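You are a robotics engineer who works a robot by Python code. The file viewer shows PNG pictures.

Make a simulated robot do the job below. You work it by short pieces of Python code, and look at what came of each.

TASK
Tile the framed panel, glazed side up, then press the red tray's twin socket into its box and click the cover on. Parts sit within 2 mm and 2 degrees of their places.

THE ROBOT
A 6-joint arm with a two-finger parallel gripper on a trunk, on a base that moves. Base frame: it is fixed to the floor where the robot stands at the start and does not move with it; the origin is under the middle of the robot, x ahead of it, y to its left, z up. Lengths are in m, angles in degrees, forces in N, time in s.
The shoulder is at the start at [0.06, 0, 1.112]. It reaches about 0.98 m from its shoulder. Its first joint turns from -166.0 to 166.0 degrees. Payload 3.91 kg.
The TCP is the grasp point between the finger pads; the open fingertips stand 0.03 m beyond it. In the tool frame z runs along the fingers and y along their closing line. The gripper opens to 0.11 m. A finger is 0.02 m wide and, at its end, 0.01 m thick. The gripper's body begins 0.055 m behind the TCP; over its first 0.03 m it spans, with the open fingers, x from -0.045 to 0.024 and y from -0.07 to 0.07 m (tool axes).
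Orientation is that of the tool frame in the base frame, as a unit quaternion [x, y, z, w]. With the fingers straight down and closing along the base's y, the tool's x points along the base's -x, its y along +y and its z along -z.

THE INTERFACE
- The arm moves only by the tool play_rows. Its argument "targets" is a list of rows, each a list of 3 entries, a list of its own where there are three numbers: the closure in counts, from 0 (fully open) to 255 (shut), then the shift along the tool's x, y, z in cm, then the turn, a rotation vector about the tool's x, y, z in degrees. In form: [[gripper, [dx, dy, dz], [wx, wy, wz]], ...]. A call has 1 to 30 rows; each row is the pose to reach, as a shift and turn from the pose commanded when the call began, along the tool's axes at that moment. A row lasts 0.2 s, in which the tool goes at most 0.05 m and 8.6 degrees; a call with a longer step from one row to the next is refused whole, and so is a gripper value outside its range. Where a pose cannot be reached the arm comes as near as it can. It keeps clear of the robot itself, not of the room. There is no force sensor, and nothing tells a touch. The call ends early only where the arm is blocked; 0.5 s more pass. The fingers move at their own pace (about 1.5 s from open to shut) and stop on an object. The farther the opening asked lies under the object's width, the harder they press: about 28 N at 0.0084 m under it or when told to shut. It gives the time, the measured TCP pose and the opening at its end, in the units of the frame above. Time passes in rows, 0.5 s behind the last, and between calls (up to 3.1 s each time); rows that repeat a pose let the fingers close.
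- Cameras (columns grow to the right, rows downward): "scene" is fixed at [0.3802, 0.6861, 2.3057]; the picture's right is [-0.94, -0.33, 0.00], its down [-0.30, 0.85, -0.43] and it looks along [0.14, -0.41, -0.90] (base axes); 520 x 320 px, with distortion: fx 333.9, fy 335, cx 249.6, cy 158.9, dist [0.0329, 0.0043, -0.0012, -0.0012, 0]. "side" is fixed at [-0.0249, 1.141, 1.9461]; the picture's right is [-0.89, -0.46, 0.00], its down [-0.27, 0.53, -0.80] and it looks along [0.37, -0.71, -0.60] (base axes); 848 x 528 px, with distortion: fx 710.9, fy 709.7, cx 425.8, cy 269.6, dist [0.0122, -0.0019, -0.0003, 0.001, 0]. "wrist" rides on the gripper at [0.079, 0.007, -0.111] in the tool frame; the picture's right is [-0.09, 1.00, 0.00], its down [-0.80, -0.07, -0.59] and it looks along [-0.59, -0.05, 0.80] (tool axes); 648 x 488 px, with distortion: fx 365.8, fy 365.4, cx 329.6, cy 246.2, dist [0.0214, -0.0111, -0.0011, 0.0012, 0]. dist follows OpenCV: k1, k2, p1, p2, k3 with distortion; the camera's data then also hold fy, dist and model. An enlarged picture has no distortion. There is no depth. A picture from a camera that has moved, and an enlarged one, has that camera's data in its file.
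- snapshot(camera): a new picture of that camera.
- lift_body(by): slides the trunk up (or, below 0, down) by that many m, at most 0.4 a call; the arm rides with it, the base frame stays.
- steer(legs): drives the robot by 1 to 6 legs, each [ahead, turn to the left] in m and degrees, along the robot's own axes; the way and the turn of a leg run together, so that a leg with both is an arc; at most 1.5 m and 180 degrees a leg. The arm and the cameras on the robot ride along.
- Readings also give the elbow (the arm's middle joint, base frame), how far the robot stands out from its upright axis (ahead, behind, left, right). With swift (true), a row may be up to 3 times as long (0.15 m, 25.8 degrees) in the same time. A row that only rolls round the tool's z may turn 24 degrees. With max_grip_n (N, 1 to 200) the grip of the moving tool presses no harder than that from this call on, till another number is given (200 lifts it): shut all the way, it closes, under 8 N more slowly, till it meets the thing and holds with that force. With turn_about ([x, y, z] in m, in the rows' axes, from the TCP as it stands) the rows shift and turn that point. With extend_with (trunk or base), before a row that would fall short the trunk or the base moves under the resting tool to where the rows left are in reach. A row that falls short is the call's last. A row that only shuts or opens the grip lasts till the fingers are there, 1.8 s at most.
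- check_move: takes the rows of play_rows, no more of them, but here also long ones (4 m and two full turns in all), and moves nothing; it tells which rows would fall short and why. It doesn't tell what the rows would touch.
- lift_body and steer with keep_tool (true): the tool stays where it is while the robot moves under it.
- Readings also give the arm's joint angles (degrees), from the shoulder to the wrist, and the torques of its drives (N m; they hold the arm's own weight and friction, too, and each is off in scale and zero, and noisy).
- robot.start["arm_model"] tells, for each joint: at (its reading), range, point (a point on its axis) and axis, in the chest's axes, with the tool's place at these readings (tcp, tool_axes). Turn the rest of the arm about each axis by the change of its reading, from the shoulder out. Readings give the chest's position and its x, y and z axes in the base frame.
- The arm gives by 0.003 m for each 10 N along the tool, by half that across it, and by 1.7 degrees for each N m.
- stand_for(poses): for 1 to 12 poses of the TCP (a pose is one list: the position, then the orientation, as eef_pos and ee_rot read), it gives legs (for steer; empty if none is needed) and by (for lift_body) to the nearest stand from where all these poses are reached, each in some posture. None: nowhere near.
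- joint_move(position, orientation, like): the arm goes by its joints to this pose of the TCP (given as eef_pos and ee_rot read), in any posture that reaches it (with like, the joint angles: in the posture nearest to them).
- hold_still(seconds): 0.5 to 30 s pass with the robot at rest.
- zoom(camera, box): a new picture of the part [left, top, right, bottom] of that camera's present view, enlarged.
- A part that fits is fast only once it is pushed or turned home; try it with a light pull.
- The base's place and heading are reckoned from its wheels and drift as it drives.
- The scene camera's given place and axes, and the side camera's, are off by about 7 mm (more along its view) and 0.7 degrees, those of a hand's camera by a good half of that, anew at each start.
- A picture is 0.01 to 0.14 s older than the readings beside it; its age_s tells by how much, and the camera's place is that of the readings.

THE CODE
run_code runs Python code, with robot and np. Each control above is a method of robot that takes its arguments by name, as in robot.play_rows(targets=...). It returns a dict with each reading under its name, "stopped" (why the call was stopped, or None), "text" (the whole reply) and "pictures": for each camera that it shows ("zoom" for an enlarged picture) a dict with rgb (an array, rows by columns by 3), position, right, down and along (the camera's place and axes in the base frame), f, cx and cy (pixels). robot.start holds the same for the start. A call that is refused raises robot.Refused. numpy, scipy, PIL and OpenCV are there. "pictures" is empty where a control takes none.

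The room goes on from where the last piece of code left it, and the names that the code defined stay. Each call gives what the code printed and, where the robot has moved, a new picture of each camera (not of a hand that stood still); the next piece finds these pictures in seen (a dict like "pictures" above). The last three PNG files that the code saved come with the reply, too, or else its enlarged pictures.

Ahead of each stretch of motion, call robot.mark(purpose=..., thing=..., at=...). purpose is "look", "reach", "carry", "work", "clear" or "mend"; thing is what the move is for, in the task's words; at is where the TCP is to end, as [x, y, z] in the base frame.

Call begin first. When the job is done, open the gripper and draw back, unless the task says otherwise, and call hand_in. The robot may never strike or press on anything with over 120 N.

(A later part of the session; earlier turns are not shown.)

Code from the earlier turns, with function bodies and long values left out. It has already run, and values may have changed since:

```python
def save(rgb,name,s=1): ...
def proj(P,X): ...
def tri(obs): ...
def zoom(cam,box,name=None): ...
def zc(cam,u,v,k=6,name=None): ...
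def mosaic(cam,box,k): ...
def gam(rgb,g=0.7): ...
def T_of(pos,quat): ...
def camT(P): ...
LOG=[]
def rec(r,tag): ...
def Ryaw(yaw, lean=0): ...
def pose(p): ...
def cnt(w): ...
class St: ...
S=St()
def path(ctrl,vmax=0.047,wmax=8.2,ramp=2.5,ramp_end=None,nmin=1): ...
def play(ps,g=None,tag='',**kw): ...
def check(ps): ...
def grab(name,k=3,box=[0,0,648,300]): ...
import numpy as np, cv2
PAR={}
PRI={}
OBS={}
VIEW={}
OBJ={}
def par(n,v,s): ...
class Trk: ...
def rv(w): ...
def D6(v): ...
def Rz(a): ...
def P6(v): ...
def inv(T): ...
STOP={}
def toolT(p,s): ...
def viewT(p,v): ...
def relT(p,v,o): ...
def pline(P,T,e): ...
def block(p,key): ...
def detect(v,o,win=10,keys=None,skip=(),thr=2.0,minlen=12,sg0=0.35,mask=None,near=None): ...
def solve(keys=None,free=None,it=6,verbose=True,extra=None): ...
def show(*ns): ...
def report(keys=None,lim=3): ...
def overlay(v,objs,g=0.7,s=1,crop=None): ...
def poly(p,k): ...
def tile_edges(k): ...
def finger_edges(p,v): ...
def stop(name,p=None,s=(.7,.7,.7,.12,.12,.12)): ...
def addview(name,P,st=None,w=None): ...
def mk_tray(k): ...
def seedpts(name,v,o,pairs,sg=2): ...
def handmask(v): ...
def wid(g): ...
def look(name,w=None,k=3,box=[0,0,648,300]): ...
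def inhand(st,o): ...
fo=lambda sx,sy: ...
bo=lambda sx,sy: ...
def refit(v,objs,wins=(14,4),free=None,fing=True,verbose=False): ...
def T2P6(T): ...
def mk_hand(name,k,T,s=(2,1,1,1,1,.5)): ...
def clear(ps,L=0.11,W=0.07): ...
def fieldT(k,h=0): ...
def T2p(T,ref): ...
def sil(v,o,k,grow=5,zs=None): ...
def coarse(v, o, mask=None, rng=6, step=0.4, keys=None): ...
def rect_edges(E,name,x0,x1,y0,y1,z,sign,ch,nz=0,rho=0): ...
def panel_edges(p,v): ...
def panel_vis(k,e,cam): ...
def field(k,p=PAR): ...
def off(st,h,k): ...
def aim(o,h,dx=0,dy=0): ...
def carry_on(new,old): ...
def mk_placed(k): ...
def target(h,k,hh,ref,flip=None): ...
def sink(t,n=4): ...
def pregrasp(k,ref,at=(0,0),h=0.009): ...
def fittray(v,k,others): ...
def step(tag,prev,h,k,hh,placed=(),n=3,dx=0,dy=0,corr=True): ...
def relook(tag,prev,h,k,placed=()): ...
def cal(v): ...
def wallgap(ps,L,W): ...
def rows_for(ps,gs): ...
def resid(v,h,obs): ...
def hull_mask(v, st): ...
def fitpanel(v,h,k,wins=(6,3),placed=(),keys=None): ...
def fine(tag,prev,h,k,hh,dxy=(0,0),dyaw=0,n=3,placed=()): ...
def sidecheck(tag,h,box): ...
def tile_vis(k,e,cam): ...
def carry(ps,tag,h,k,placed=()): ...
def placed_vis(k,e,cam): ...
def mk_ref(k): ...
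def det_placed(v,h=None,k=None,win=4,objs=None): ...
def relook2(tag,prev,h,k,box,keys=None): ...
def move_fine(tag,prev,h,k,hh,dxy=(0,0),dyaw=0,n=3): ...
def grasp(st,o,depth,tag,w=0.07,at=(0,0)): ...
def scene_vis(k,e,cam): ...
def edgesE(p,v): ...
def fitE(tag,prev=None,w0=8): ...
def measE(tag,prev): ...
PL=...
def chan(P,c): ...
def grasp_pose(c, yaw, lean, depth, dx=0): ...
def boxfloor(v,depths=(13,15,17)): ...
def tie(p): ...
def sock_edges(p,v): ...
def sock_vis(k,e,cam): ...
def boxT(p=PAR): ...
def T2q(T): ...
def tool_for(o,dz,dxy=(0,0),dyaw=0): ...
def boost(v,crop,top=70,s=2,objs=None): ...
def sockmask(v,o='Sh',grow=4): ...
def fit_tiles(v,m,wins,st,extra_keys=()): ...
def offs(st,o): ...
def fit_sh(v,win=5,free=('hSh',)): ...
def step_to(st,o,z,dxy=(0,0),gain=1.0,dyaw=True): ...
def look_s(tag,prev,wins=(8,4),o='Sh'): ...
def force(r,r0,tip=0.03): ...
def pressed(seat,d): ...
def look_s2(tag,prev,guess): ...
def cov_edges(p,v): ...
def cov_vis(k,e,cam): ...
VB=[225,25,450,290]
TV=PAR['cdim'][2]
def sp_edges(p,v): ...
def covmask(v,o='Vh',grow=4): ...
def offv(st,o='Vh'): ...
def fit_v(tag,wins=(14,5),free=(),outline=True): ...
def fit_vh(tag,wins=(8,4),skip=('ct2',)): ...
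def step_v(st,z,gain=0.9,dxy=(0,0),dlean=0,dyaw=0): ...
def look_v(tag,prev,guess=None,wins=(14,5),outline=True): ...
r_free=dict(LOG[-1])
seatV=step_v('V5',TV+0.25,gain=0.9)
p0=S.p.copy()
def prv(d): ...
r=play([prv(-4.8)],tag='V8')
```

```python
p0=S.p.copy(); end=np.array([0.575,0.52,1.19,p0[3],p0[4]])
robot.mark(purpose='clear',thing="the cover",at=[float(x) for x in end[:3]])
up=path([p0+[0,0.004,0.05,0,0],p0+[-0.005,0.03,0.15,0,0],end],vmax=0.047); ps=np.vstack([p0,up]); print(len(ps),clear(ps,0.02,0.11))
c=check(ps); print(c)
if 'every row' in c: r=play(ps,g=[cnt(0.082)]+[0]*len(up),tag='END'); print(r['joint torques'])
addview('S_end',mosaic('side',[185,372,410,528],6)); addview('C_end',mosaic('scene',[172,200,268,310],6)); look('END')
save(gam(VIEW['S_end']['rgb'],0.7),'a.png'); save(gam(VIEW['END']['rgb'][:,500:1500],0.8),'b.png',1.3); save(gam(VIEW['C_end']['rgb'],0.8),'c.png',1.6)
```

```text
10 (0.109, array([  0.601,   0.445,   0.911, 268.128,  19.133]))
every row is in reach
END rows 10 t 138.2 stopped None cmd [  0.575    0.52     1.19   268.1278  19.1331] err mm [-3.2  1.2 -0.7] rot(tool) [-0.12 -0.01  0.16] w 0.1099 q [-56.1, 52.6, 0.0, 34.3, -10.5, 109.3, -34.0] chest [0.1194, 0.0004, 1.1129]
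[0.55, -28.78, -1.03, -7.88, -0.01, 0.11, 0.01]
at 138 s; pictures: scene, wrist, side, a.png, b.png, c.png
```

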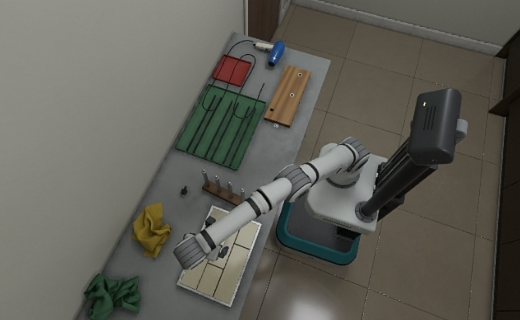

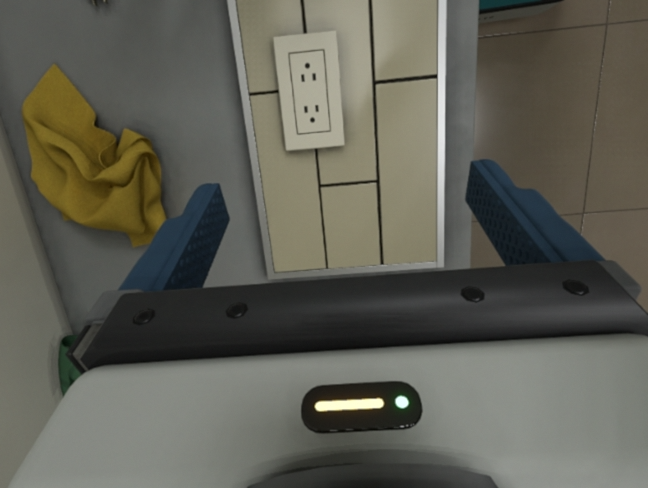

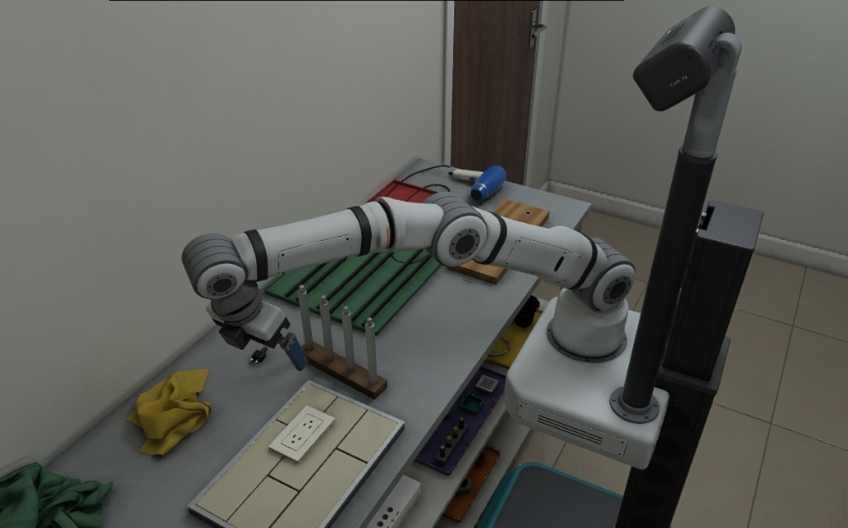

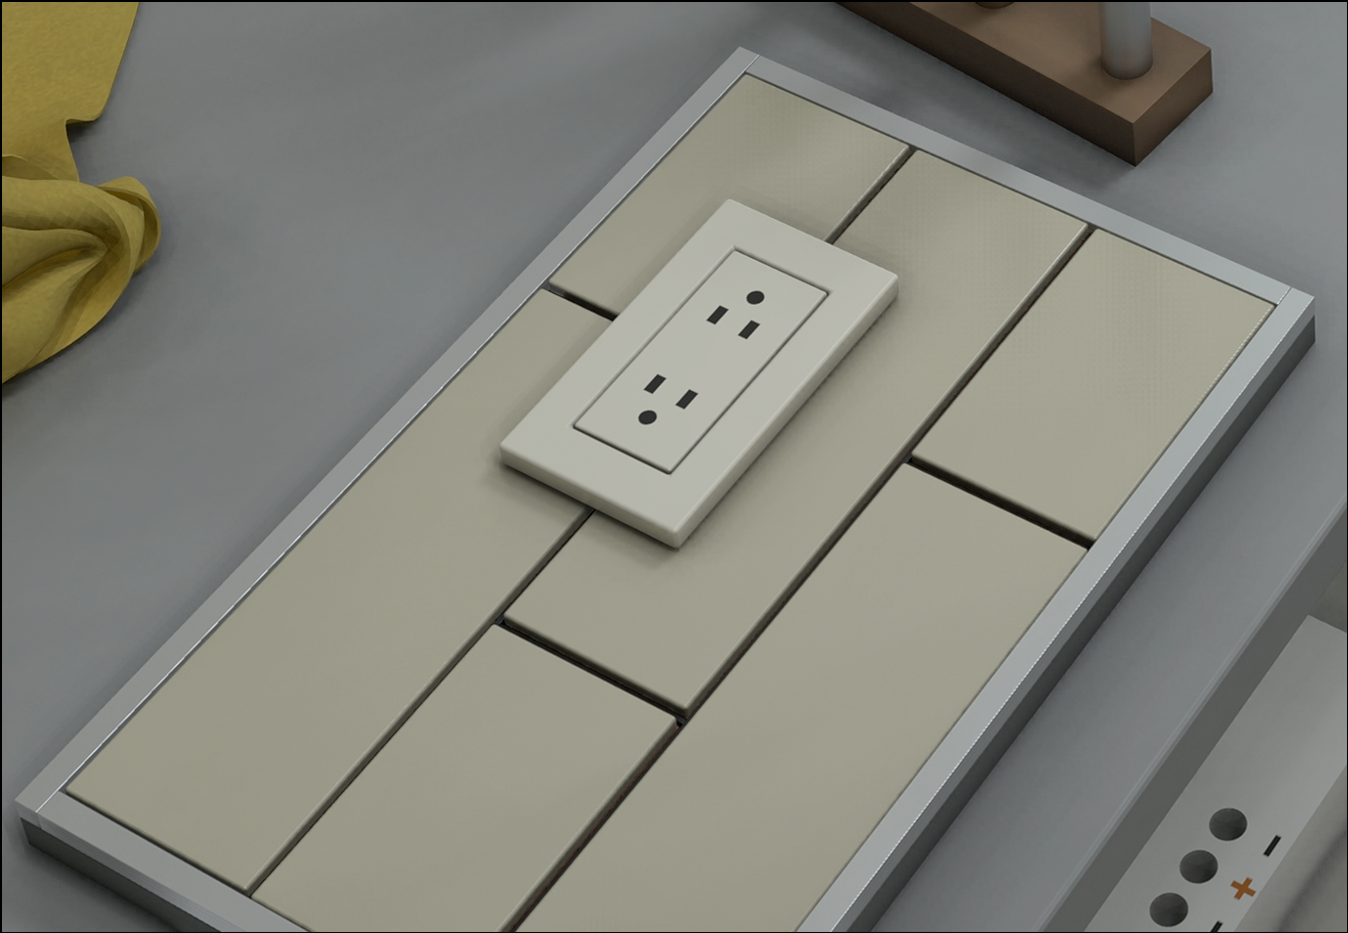

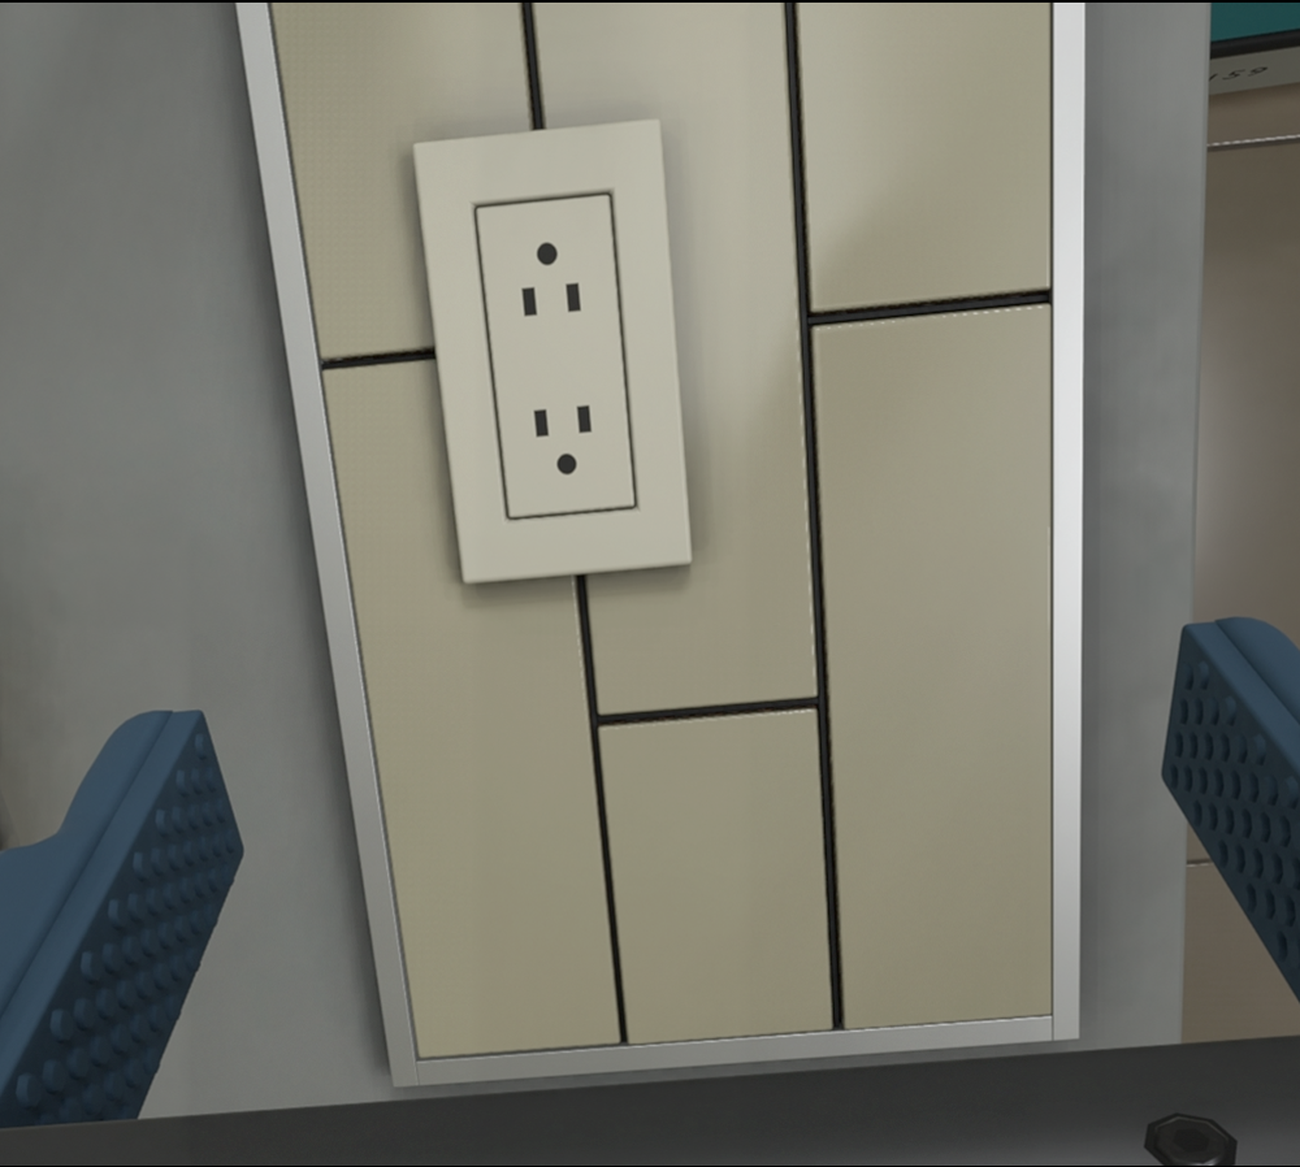

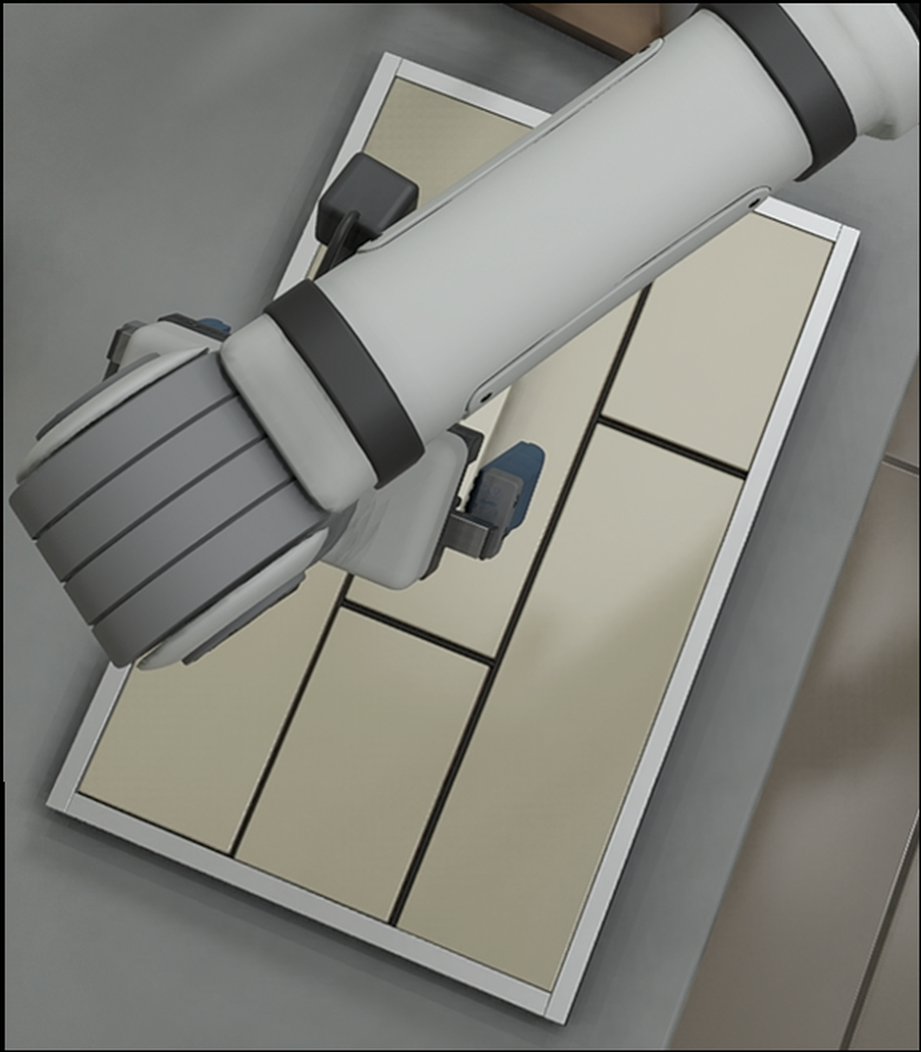

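```python
T=inv(boxT())@toolT(PAR,'V8')@OBJ['Vh']['pose'](PAR); par('qV',np.r_[T[:3,3]*1e3,0,0,0],[2,2,0.5,2,0.5,0.5])
OBJ['Vp']=dict(pose=lambda p:boxT(p)@P6(p['qV']),edges=cov_edges,vis=lambda k,e,cam:k[0]=='c' and cov_vis(k,e,cam))
PRI['tool_END'][1][:]=[2,2,2,.3,.3,.3]; m=VIEW['END']['mask']|covmask('END','Vp')
fit_tiles('END',m,(6,3),'tool_END')
for v in ('END','S_end'):
    mm=covmask(v,'Vp')|(VIEW[v]['mask'] if 'mask' in VIEW[v] else False)
    print(v,{o:max([abs(x) for e in resid(v,o,detect(v,o,win=4,thr=1.5,mask=mm)).values() for x in e] or [None]) for o in PL},'px')
    OBS[(v,'Vp')]=detect(v,'Vp',win=4,thr=0.8,sg0=0.6)
solve([('END','Vp'),('S_end','Vp')],free=['qV'],extra=[]); show('qV','qS'); print({o:PAR['q'+o[0]][[0,1,2,3]].round(2).tolist() for o in PL})
s0=robot.start['pictures']; s1=robot.snapshot(camera='scene')['pictures']['scene']['rgb']
save(np.hstack([s0['scene']['rgb'][20:,60:350],s1[20:,60:350]]),'a.png',2.5)
s2=robot.snapshot(camera='side')['pictures']['side']['rgb']; save(np.hstack([s0['side']['rgb'][140:,:620],s2[140:,:620]]),'b.png',1.2)
```

```text
chi2/n 0.24 n 28 params 6
chi2/n 0.27 n 30 params 6
END {'Cp': 0.2, 'Ap': 0.3, 'Bp': 0.2, 'Dp': 0.5, 'Fp': 0.2, 'Ep': 0.3} px
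S_end {'Cp': 0.2, 'Ap': 0.1, 'Bp': 0.4, 'Dp': 0.3, 'Fp': 0.2, 'Ep': 0.1} px
chi2/n 0.25 n 16 params 6
qV [ 0.23  0.01  9.93 -0.04 -0.19  0.  ] +- [0.11 0.12 0.2  0.1  0.16 0.25]
qS [ 0.07 -0.11 11.32 -0.05 -0.05  0.01] +- 
{'Cp': [-0.1, -0.31, -0.15, 0.07], 'Ap': [0.18, 0.41, -0.02, 0.11], 'Bp': [-0.09, -0.41, -0.19, 0.03], 'Dp': [0.02, -0.28, -0.21, 0.05], 'Fp': [-0.36, -0.18, -0.01, 0.1], 'Ep': [-0.43, 0.62, -0.04, 0.04]}
at 138 s; pictures: a.png, b.png
```

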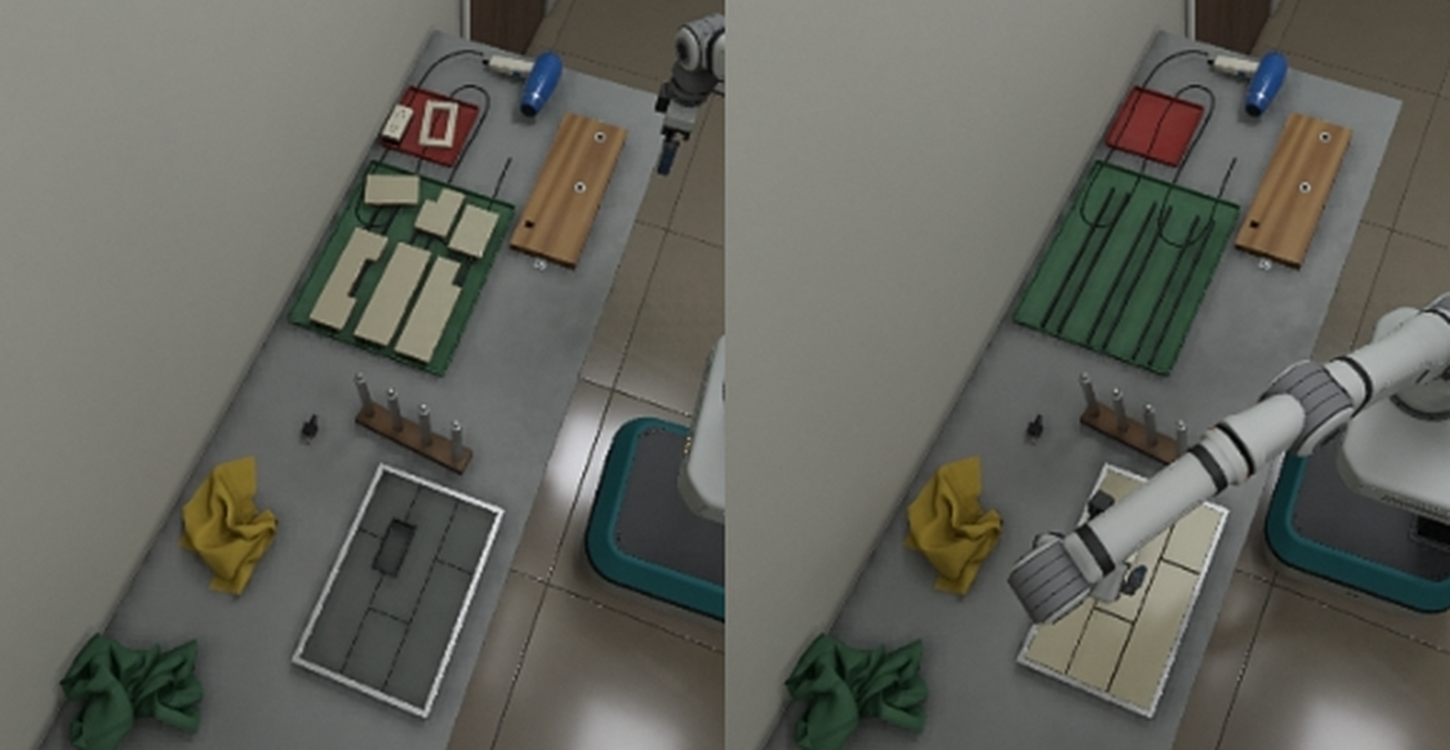

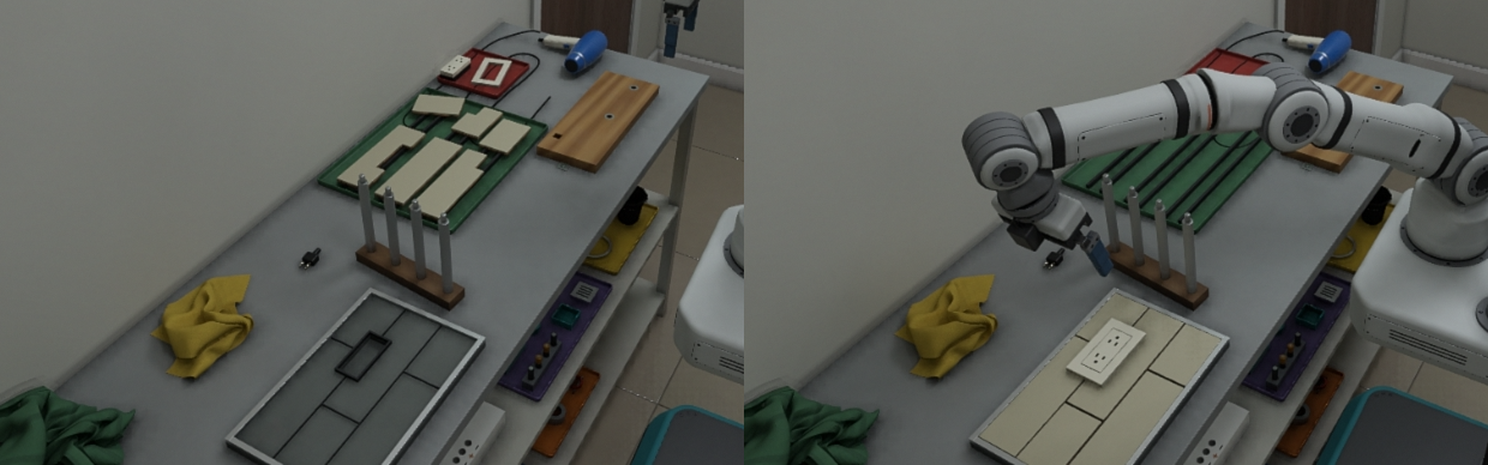

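```python
addview('ENDs',mosaic('side',[240,380,370,470],6),'END')
for v,st in (('V6s','V6'),('V8s','V8')): hull_mask(v,st)
M=VIEW['V6s']['mask']|VIEW['V8s']['mask']
for v in ('V6s','V8s','ENDs'): print(v,resid(v,'Vp',detect(v,'Vp',win=4,thr=0.8,mask=M)))
def patch(v,b): return cv2.GaussianBlur(VIEW[v]['rgb'][b[1]:b[3],b[0]:b[2]].mean(2).astype(np.float32),(0,0),0.8)
for name,b in (('near left corner',(195,385,255,445)),('near right corner',(350,460,420,515)),('far right corner',(570,210,620,265)),('socket corner',(335,395,405,440))):
    w=np.eye(2,3,dtype=np.float32); cc,w=cv2.findTransformECC(patch('V6s',b),patch('ENDs',b),w,cv2.MOTION_TRANSLATION); print(name,'shift px',w[:,2].round(2),round(cc,3))
save(np.hstack([gam(VIEW[v]['rgb'][170:520,180:630],0.7) for v in ('V6s','ENDs')]),'a.png',1.65)
```

```text
V6s {'ct0': [-1.8, -1.8], 'ct1': [-1.8, -1.7], 'cb2': [1.7, 2.2], 'cb3': [1.9, 2.4]}
V8s {'ct0': [-1.8, -1.7], 'ct1': [-1.7, -1.6], 'cb2': [1.7, 2.1], 'cb3': [1.8, 2.4]}
ENDs {'ct0': [0.4, 0.4], 'ct1': [-0.1, -0.1], 'cb2': [0.2, 0.1], 'cb3': [0.1, 0.5]}
near left corner shift px [-0.24 -2.25] 0.986
near right corner shift px [-0.42 -2.15] 0.969
far right corner shift px [-0.42 -2.33] 0.932
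socket corner shift px [-0.4  -1.77] 0.937
at 138 s; pictures: a.png
```

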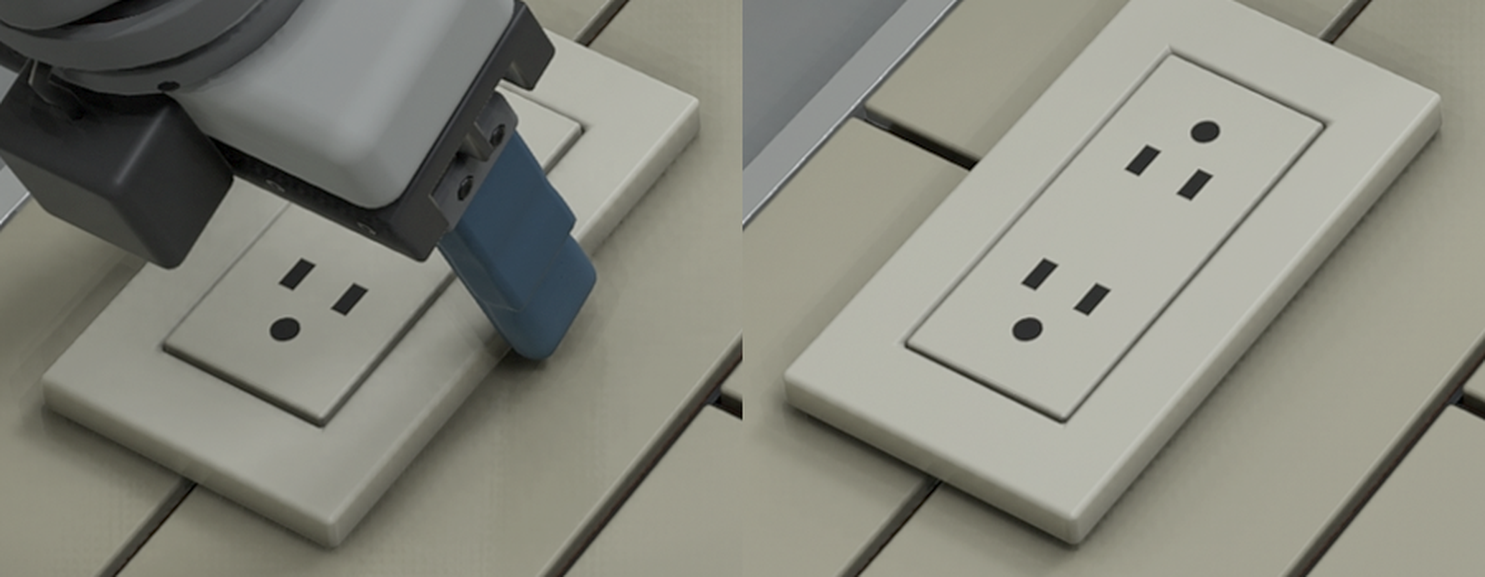

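```python
def shift(a,b,box):
    w=np.eye(2,3,dtype=np.float32); cc,w=cv2.findTransformECC(patch(a,box),patch(b,box),w,cv2.MOTION_TRANSLATION); return w[:,2].round(2).tolist(),round(cc,3)
Pc=cal('ENDs'); X=boxT()[:3,3]; print('px per mm of height',(proj(Pc,X+[0,0,.001])-proj(Pc,X)).round(2))
print('slots: socket released -> cover pressed',shift('S_sock','V6s',(335,320,410,385)),' -> now',shift('S_sock','ENDs',(335,320,410,385)))
print('tile joint',shift('V6s','ENDs',(590,385,680,450)))
for v in ('S6s','S7s','S8s'): print(v,'socket corner -> released',shift(v,'S_sock',(362,410,400,452)))
print(LOG[-2]['t'],LOG[-1]['t'])
save(np.hstack([boost(v,(330,380,430,470),130,4.6) for v in ('S7s','S8s','S_sock')]),'a.png')
save(np.hstack([boost(v,(330,400,430,520),150,4.6) for v in ('V6s','V8s','ENDs')]),'b.png')
```

```text
px per mm of height [[-0.32 -2.06]]
slots: socket released -> cover pressed ([-0.03999999910593033, 0.07999999821186066], 0.989)  -> now ([-0.019999999552965164, 0.019999999552965164], 1.0)
tile joint ([-0.10000000149011612, -0.019999999552965164], 0.999)
S6s socket corner -> released ([0.23000000417232513, -0.23000000417232513], 0.948)
S7s socket corner -> released ([-0.20000000298023224, -0.41999998688697815], 0.938)
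S8s socket corner -> released ([-0.10999999940395355, -0.4099999964237213], 0.938)
135.4 138.2
at 138 s; pictures: a.png, b.png
```

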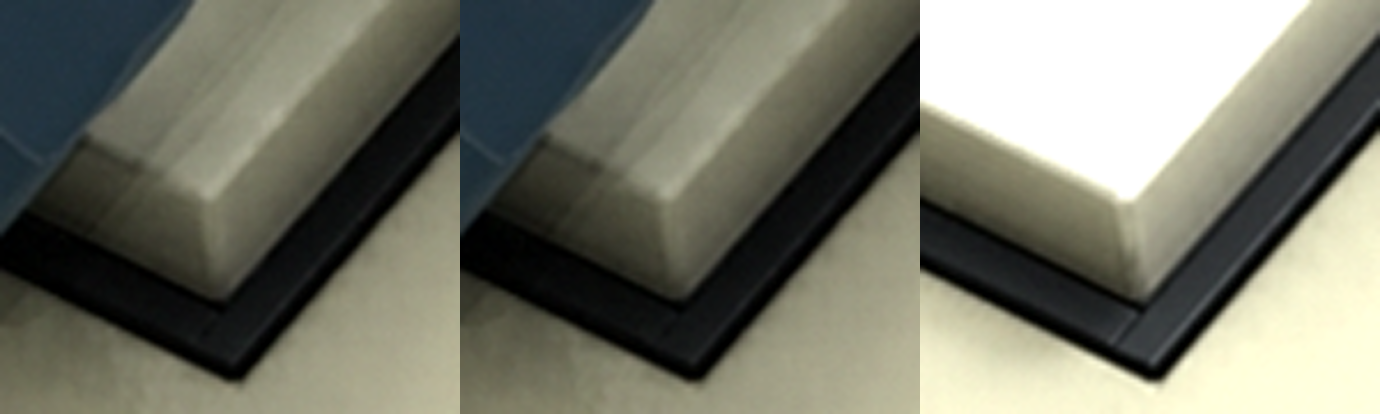

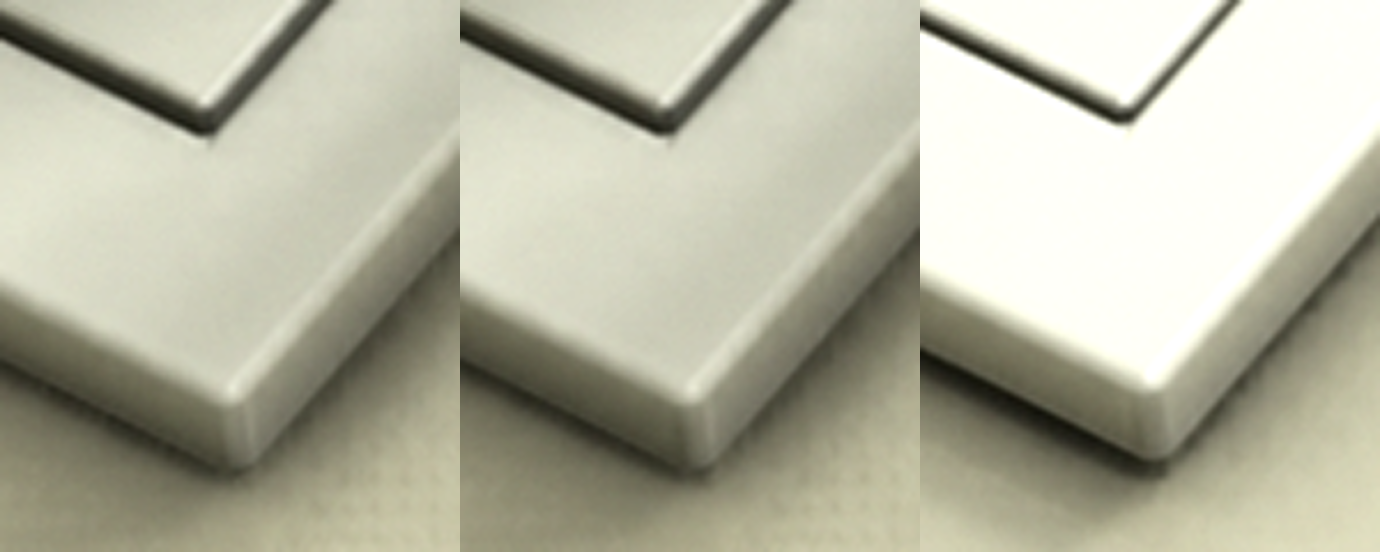

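```python
gV2=prv(-1.7); pre=gV2+[0,0.002,0.014,0,0]
robot.mark(purpose='mend',thing="the cover, which rose 1 mm at release",at=[float(x) for x in gV2[:3]])
ps=path([gV2+[-0.005,0.03,0.15,0,0],gV2+[0,0.006,0.06,0,0],pre],vmax=0.047); print(len(ps),clear(ps,0.02,0.11))
c=check(ps); print(c)
if 'every row' in c: r=play(ps,g=cnt(0.082),tag='M1'); print(r['joint torques'])
look('M1'); addview('M1z',mosaic('wrist',VB,6),'M1',0.082); handmask('M1z')
def fit_m(tag,o='Vp',wins=(18,8,5)):
    st='tool_'+tag; PRI[st][1][:]=np.maximum(PRI[st][1],[1.5,1.5,1.5,.2,.2,.2]); m=VIEW[tag]['mask']|covmask(tag,o,grow=8)
    kk=[k for k in sp_edges(PAR,0) if k[0]=='k']; keys=[(tag+'z','Sq')]+[(tag,x) for x in PL]
    for w in wins:
        OBS[(tag+'z','Sq')]=detect(tag+'z','Sq',win=w,thr=0.8,sg0=0.5,minlen=8,keys=kk)
        for x in PL: OBS[(tag,x)]=detect(tag,x,win=max(w*0.6,3),thr=1.0,mask=m,sg0=0.6)
        solve(keys,free=[st],extra=[],verbose=w==wins[-1])
    show(st); report(keys,2.5)
fit_m('M1')
for w in (8,4):
    OBS[('M1z','Vp')]=detect('M1z','Vp',win=w,thr=0.6,sg0=0.6,keys=('ct0','ct1','ct3')); solve([('M1z','Vp'),('END','Vp'),('S_end','Vp')],free=['qV'],extra=[])
show('qV'); print('hand actual - commanded, mm',((toolT(PAR,'M1')[:3,3]-STOP['M1'][:3,3])*1e3).round(2))
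save(overlay('M1z',['Sq','Vp'],s=0.85),'a.png')
```

```text
9 (0.112, array([  0.601,   0.447,   0.922, 268.128,  19.133]))
every row is in reach
M1 rows 9 t 140.4 stopped None cmd [  0.601    0.4473   0.9216 268.1278  19.1331] err mm [-1.9  1.3  0.5] rot(tool) [-0.19  0.09  0.07] w 0.0818 q [-50.7, 55.1, 0.0, 72.5, -12.3, 68.5, -31.2] chest [0.1194, 0.0003, 1.1129]
[0.78, -27.94, -1.36, -7.59, 0.01, 0.02, 0.03]
chi2/n 0.07 n 46 params 6
tool_M1 [-0.69  0.19 -0.26 -0.17 -0.08  0.1 ] +- [0.08 0.03 0.07 0.03 0.09 0.03]
('M1z', 'Sq') 16 rms 0.1 {}
('M1', 'Cp') 2 rms 0.5 {}
('M1', 'Bp') 2 rms 0.4 {}
('M1', 'Dp') 1 rms 0.2 {}
('M1', 'Fp') 1 rms 0.6 {}
('M1', 'Ep') 1 rms 0.7 {}
chi2/n 0.60 n 22 params 6
chi2/n 0.59 n 22 params 6
qV [ 0.11 -0.04 10.26 -0.04 -0.14 -0.03] +- [0.04 0.04 0.11 0.03 0.12 0.21]
hand actual - commanded, mm [-0.17  0.74  0.02]
at 140 s; pictures: scene, wrist, side, a.png
```

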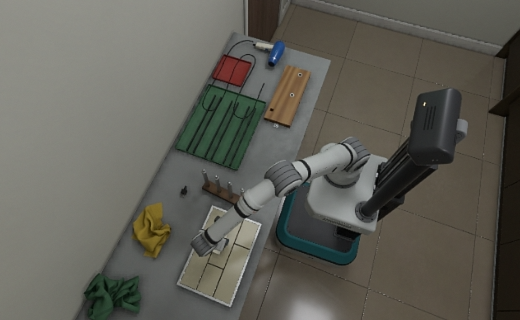

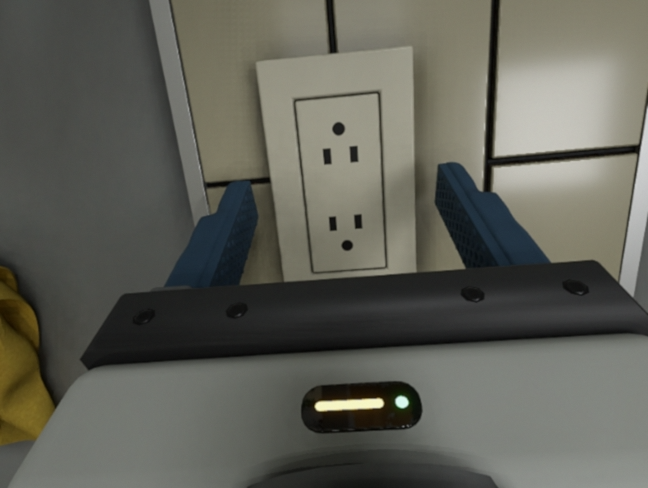

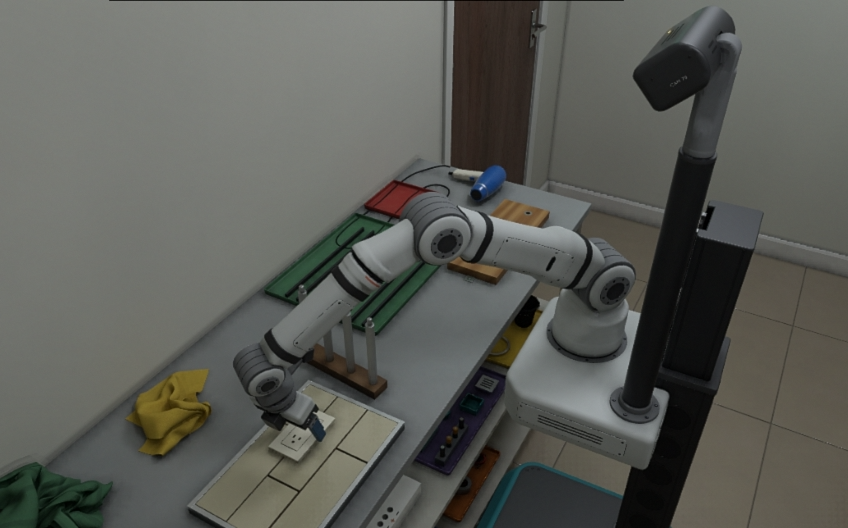

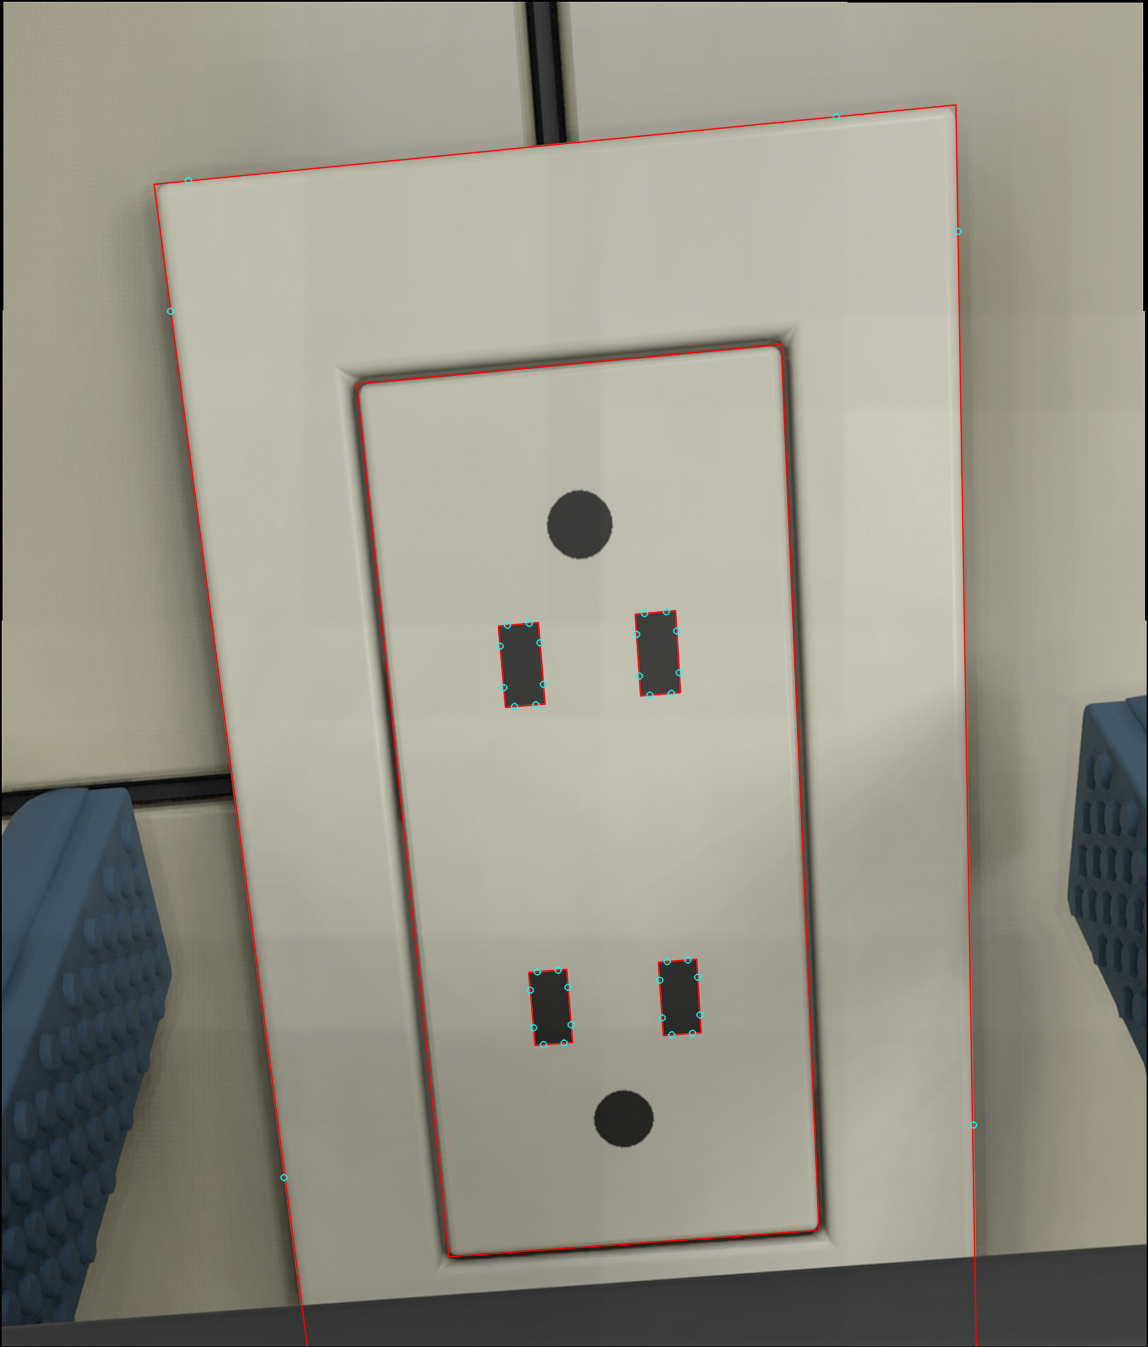

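```python
Tg=OBJ['Vp']['pose'](PAR)@inv(OBJ['Vh']['pose'](PAR)); e=toolT(PAR,'M1')[:3,3]-STOP['M1'][:3,3]
t=S.p.copy(); t[:3]=Tg[:3,3]-e*0.6; t[2]-=0.0002; print(t.round(5),T2q(Tg).round(4))
robot.mark(purpose='mend',thing="the cover",at=[float(x) for x in t[:3]])
ps=[S.p+(t-S.p)*f for f in (0.3,0.75,1,1)]
r=play(ps,g=[S.g]*3+[cnt(0.058)],tag='M2'); print(r['joint torques']); r_m=dict(LOG[-1])
look_v('M2','M1',outline=False)
Tv2=inhand('M2','Vp'); print('in hand now vs before',((Tv2[:3,3]-OBJ['Vh']['pose'](PAR)[:3,3])*1e3).round(2)); print('cover edges vs placed model',resid('M2z','Vp',detect('M2z','Vp',win=6,thr=0.6,keys=('ct0','ct1','ct3'))))
print('hand actual - commanded, mm',((toolT(PAR,'M2')[:3,3]-STOP['M2'][:3,3])*1e3).round(2))
CORN=[(195,385,255,445),(350,460,420,515),(570,210,620,265)]
def rise(v): return [round(-shift('V6s',v,b)[0][1]/2.06,2) for b in CORN]
print('cover above pressed height, mm',rise('M2s'))
```

```text
[  0.6012   0.445    0.9078 268.1278  19.1331] [  0.6011   0.4454   0.908  268.0387  19.1581]
M2 rows 4 t 141.7 stopped None cmd [  0.6012   0.445    0.9078 268.1278  19.1331] err mm [-2.6  1.1  0. ] rot(tool) [-0.11  0.17  0.08] w 0.069 q [-50.5, 56.1, 0.0, 72.8, -12.5, 67.1, -31.0] chest [0.1194, 0.0003, 1.1129]
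[1.39, -29.22, -1.43, -7.16, 0.06, -0.01, 0.03]
chi2/n 0.05 n 44 params 6
tool_M2 [-0.55 -0.38 -0.07 -0.23 -0.02  0.09] +- [0.06 0.02 0.06 0.04 0.09 0.03]
('M2z', 'Sq') 16 rms 0.1 {}
('M2', 'Cp') 1 rms 0.4 {}
('M2', 'Bp') 2 rms 0.3 {}
('M2', 'Dp') 1 rms 0.1 {}
('M2', 'Fp') 1 rms 0.9 {}
('M2', 'Ep') 1 rms 0.1 {}
in hand now vs before [ 0.22  0.44 -0.27]
cover edges vs placed model {'ct0': [0.4, 1.1], 'ct3': [-4.3, -5.6]}
hand actual - commanded, mm [ 0.4   0.53 -0.11]
cover above pressed height, mm [1.02, 1.06, 1.4]
at 142 s; pictures: scene, wrist, side, 1049_zoom.png, 1050_zoom.png, 1051_zoom.png
```

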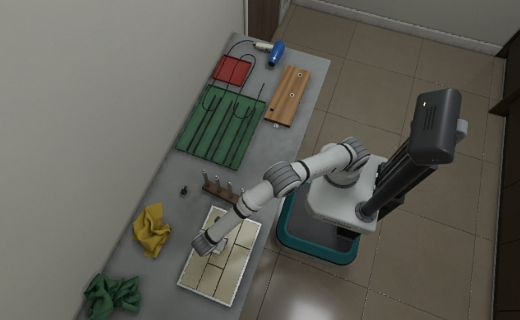

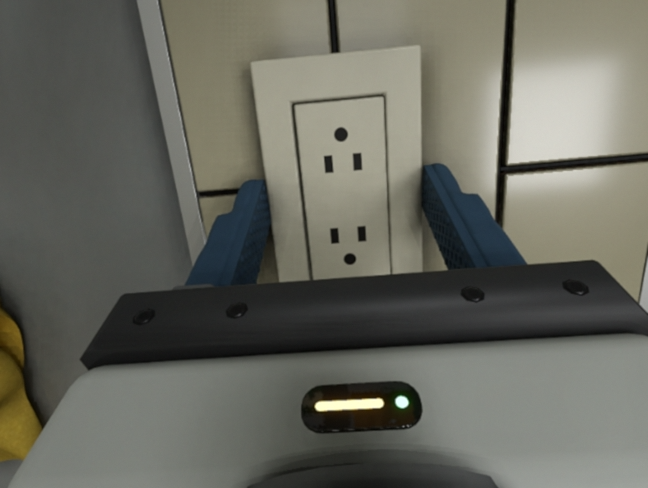

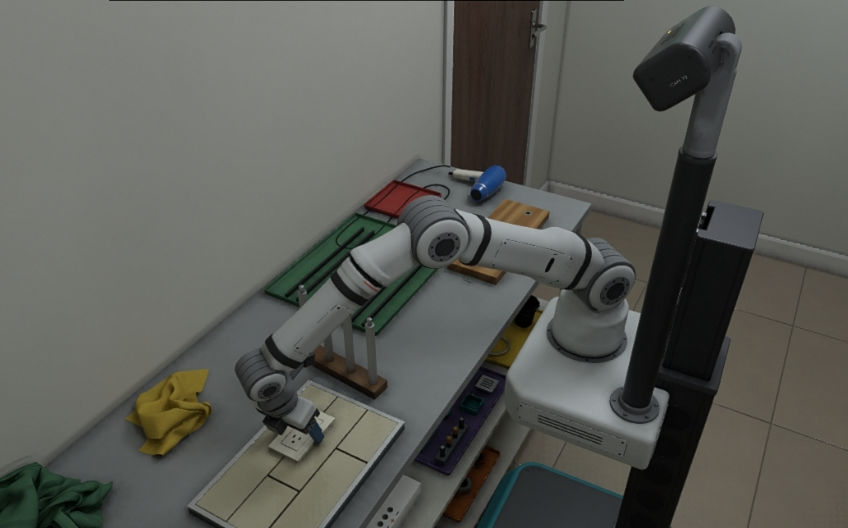

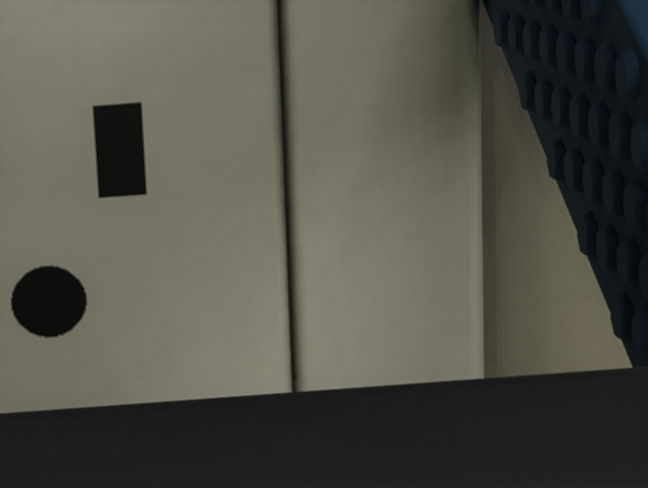

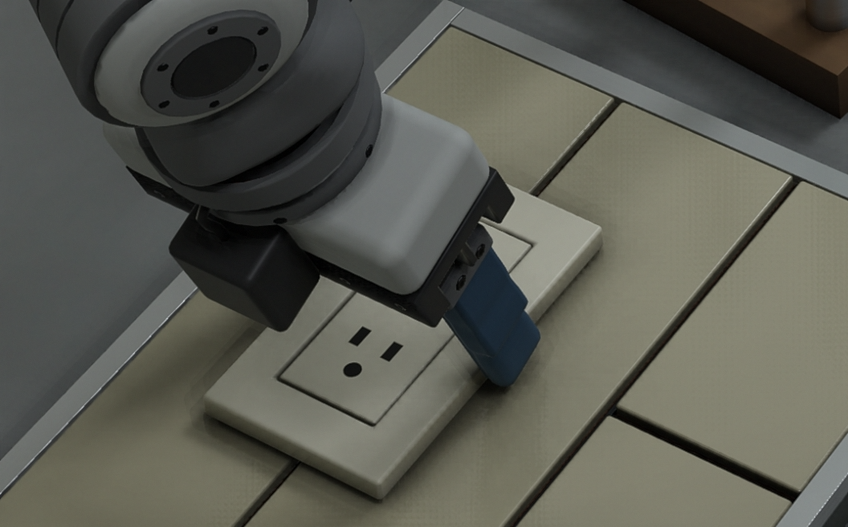

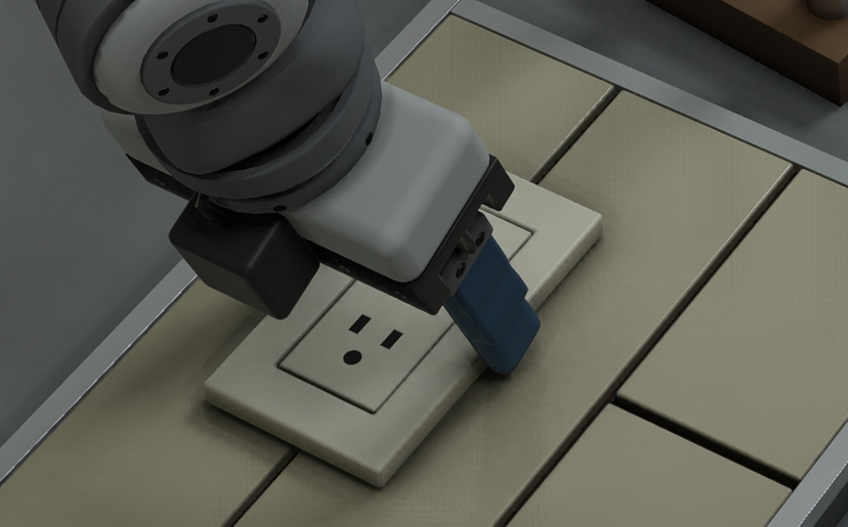

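```python
PRI['hVh'][0][:]=PAR['hVh']; PRI['hVh'][1][:]=[0.15,0.6,0.5,0.4,0.12,0.12]
OBS[('M2z','Vh')]=detect('M2z','Vh',win=10,thr=0.6,sg0=0.6,keys=('ct0','ct1','ct3')); solve([('M2z','Vh')],free=['hVh'],extra=[]); show('hVh'); of=offv('M2'); print('offset',of.round(2))
p0=S.p.copy(); t=step_v('M2',24.0,gain=0.8)
robot.mark(purpose='mend',thing="lift the cover clear",at=[float(x) for x in t[:3]])
r=play([p0+(t-p0)*f for f in (.12,.35,.7,1)],tag='M3'); print(r['joint torques'],force(r,r_m))
look_v('M3','M2',outline=False)
for w in (8,4):
    OBS[('M3z','Vh')]=detect('M3z','Vh',win=w,thr=0.6,sg0=0.6,skip=('ct2',)); solve([('M3z','Vh')],free=['hVh'],extra=[])
show('hVh'); report([('M3z','Vh')],1.5); print('offset',offv('M3').round(2))
save(overlay('M3z',['Sq','Vh'],s=0.85),'a.png'); save(overlay('M3s',['Vh'],s=3,crop=(180,150,620,490)),'c.png')
```

```text
chi2/n 0.04 n 6 params 6
hVh [-0.01 -0.08  0.37  0.15 -0.09  0.01] +- [0.03 0.04 0.12 0.14 0.11 0.03]
offset [ 0.49  0.02 10.54  0.22  0.06 -0.04]
M3 rows 4 t 142.9 stopped None cmd [  0.6008   0.445    0.9213 268.1278  19.1331] err mm [-3.1  2.6 -0.6] rot(tool) [-0.2   0.07  0.15] w 0.0689 q [-50.5, 54.8, 0.0, 73.1, -12.4, 68.1, -31.2] chest [0.1194, 0.0003, 1.1129]
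[0.48, -28.8, -1.81, -7.07, 0.08, 0.21, 0.05] [-0.9 -0.2  0.2]
chi2/n 0.11 n 46 params 6
tool_M3 [-0.37 -0.06 -0.13 -0.21 -0.06  0.11] +- [0.08 0.03 0.07 0.03 0.09 0.03]
('M3z', 'Sq') 16 rms 0.1 {}
('M3', 'Cp') 2 rms 0.5 {}
('M3', 'Bp') 2 rms 0.7 {}
('M3', 'Dp') 1 rms 0.1 {}
('M3', 'Fp') 1 rms 0.8 {}
('M3', 'Ep') 1 rms 0.7 {}
chi2/n 0.11 n 10 params 6
chi2/n 0.11 n 10 params 6
hVh [-0.01 -0.07  0.33  0.17 -0.09  0.01] +- [0.03 0.03 0.11 0.14 0.11 0.03]
('M3z', 'Vh') 5 rms 0.3 {}
offset [-0.21 -0.14 24.06  0.28  0.03 -0.05]
at 143 s; pictures: scene, wrist, side, a.png, c.png
```

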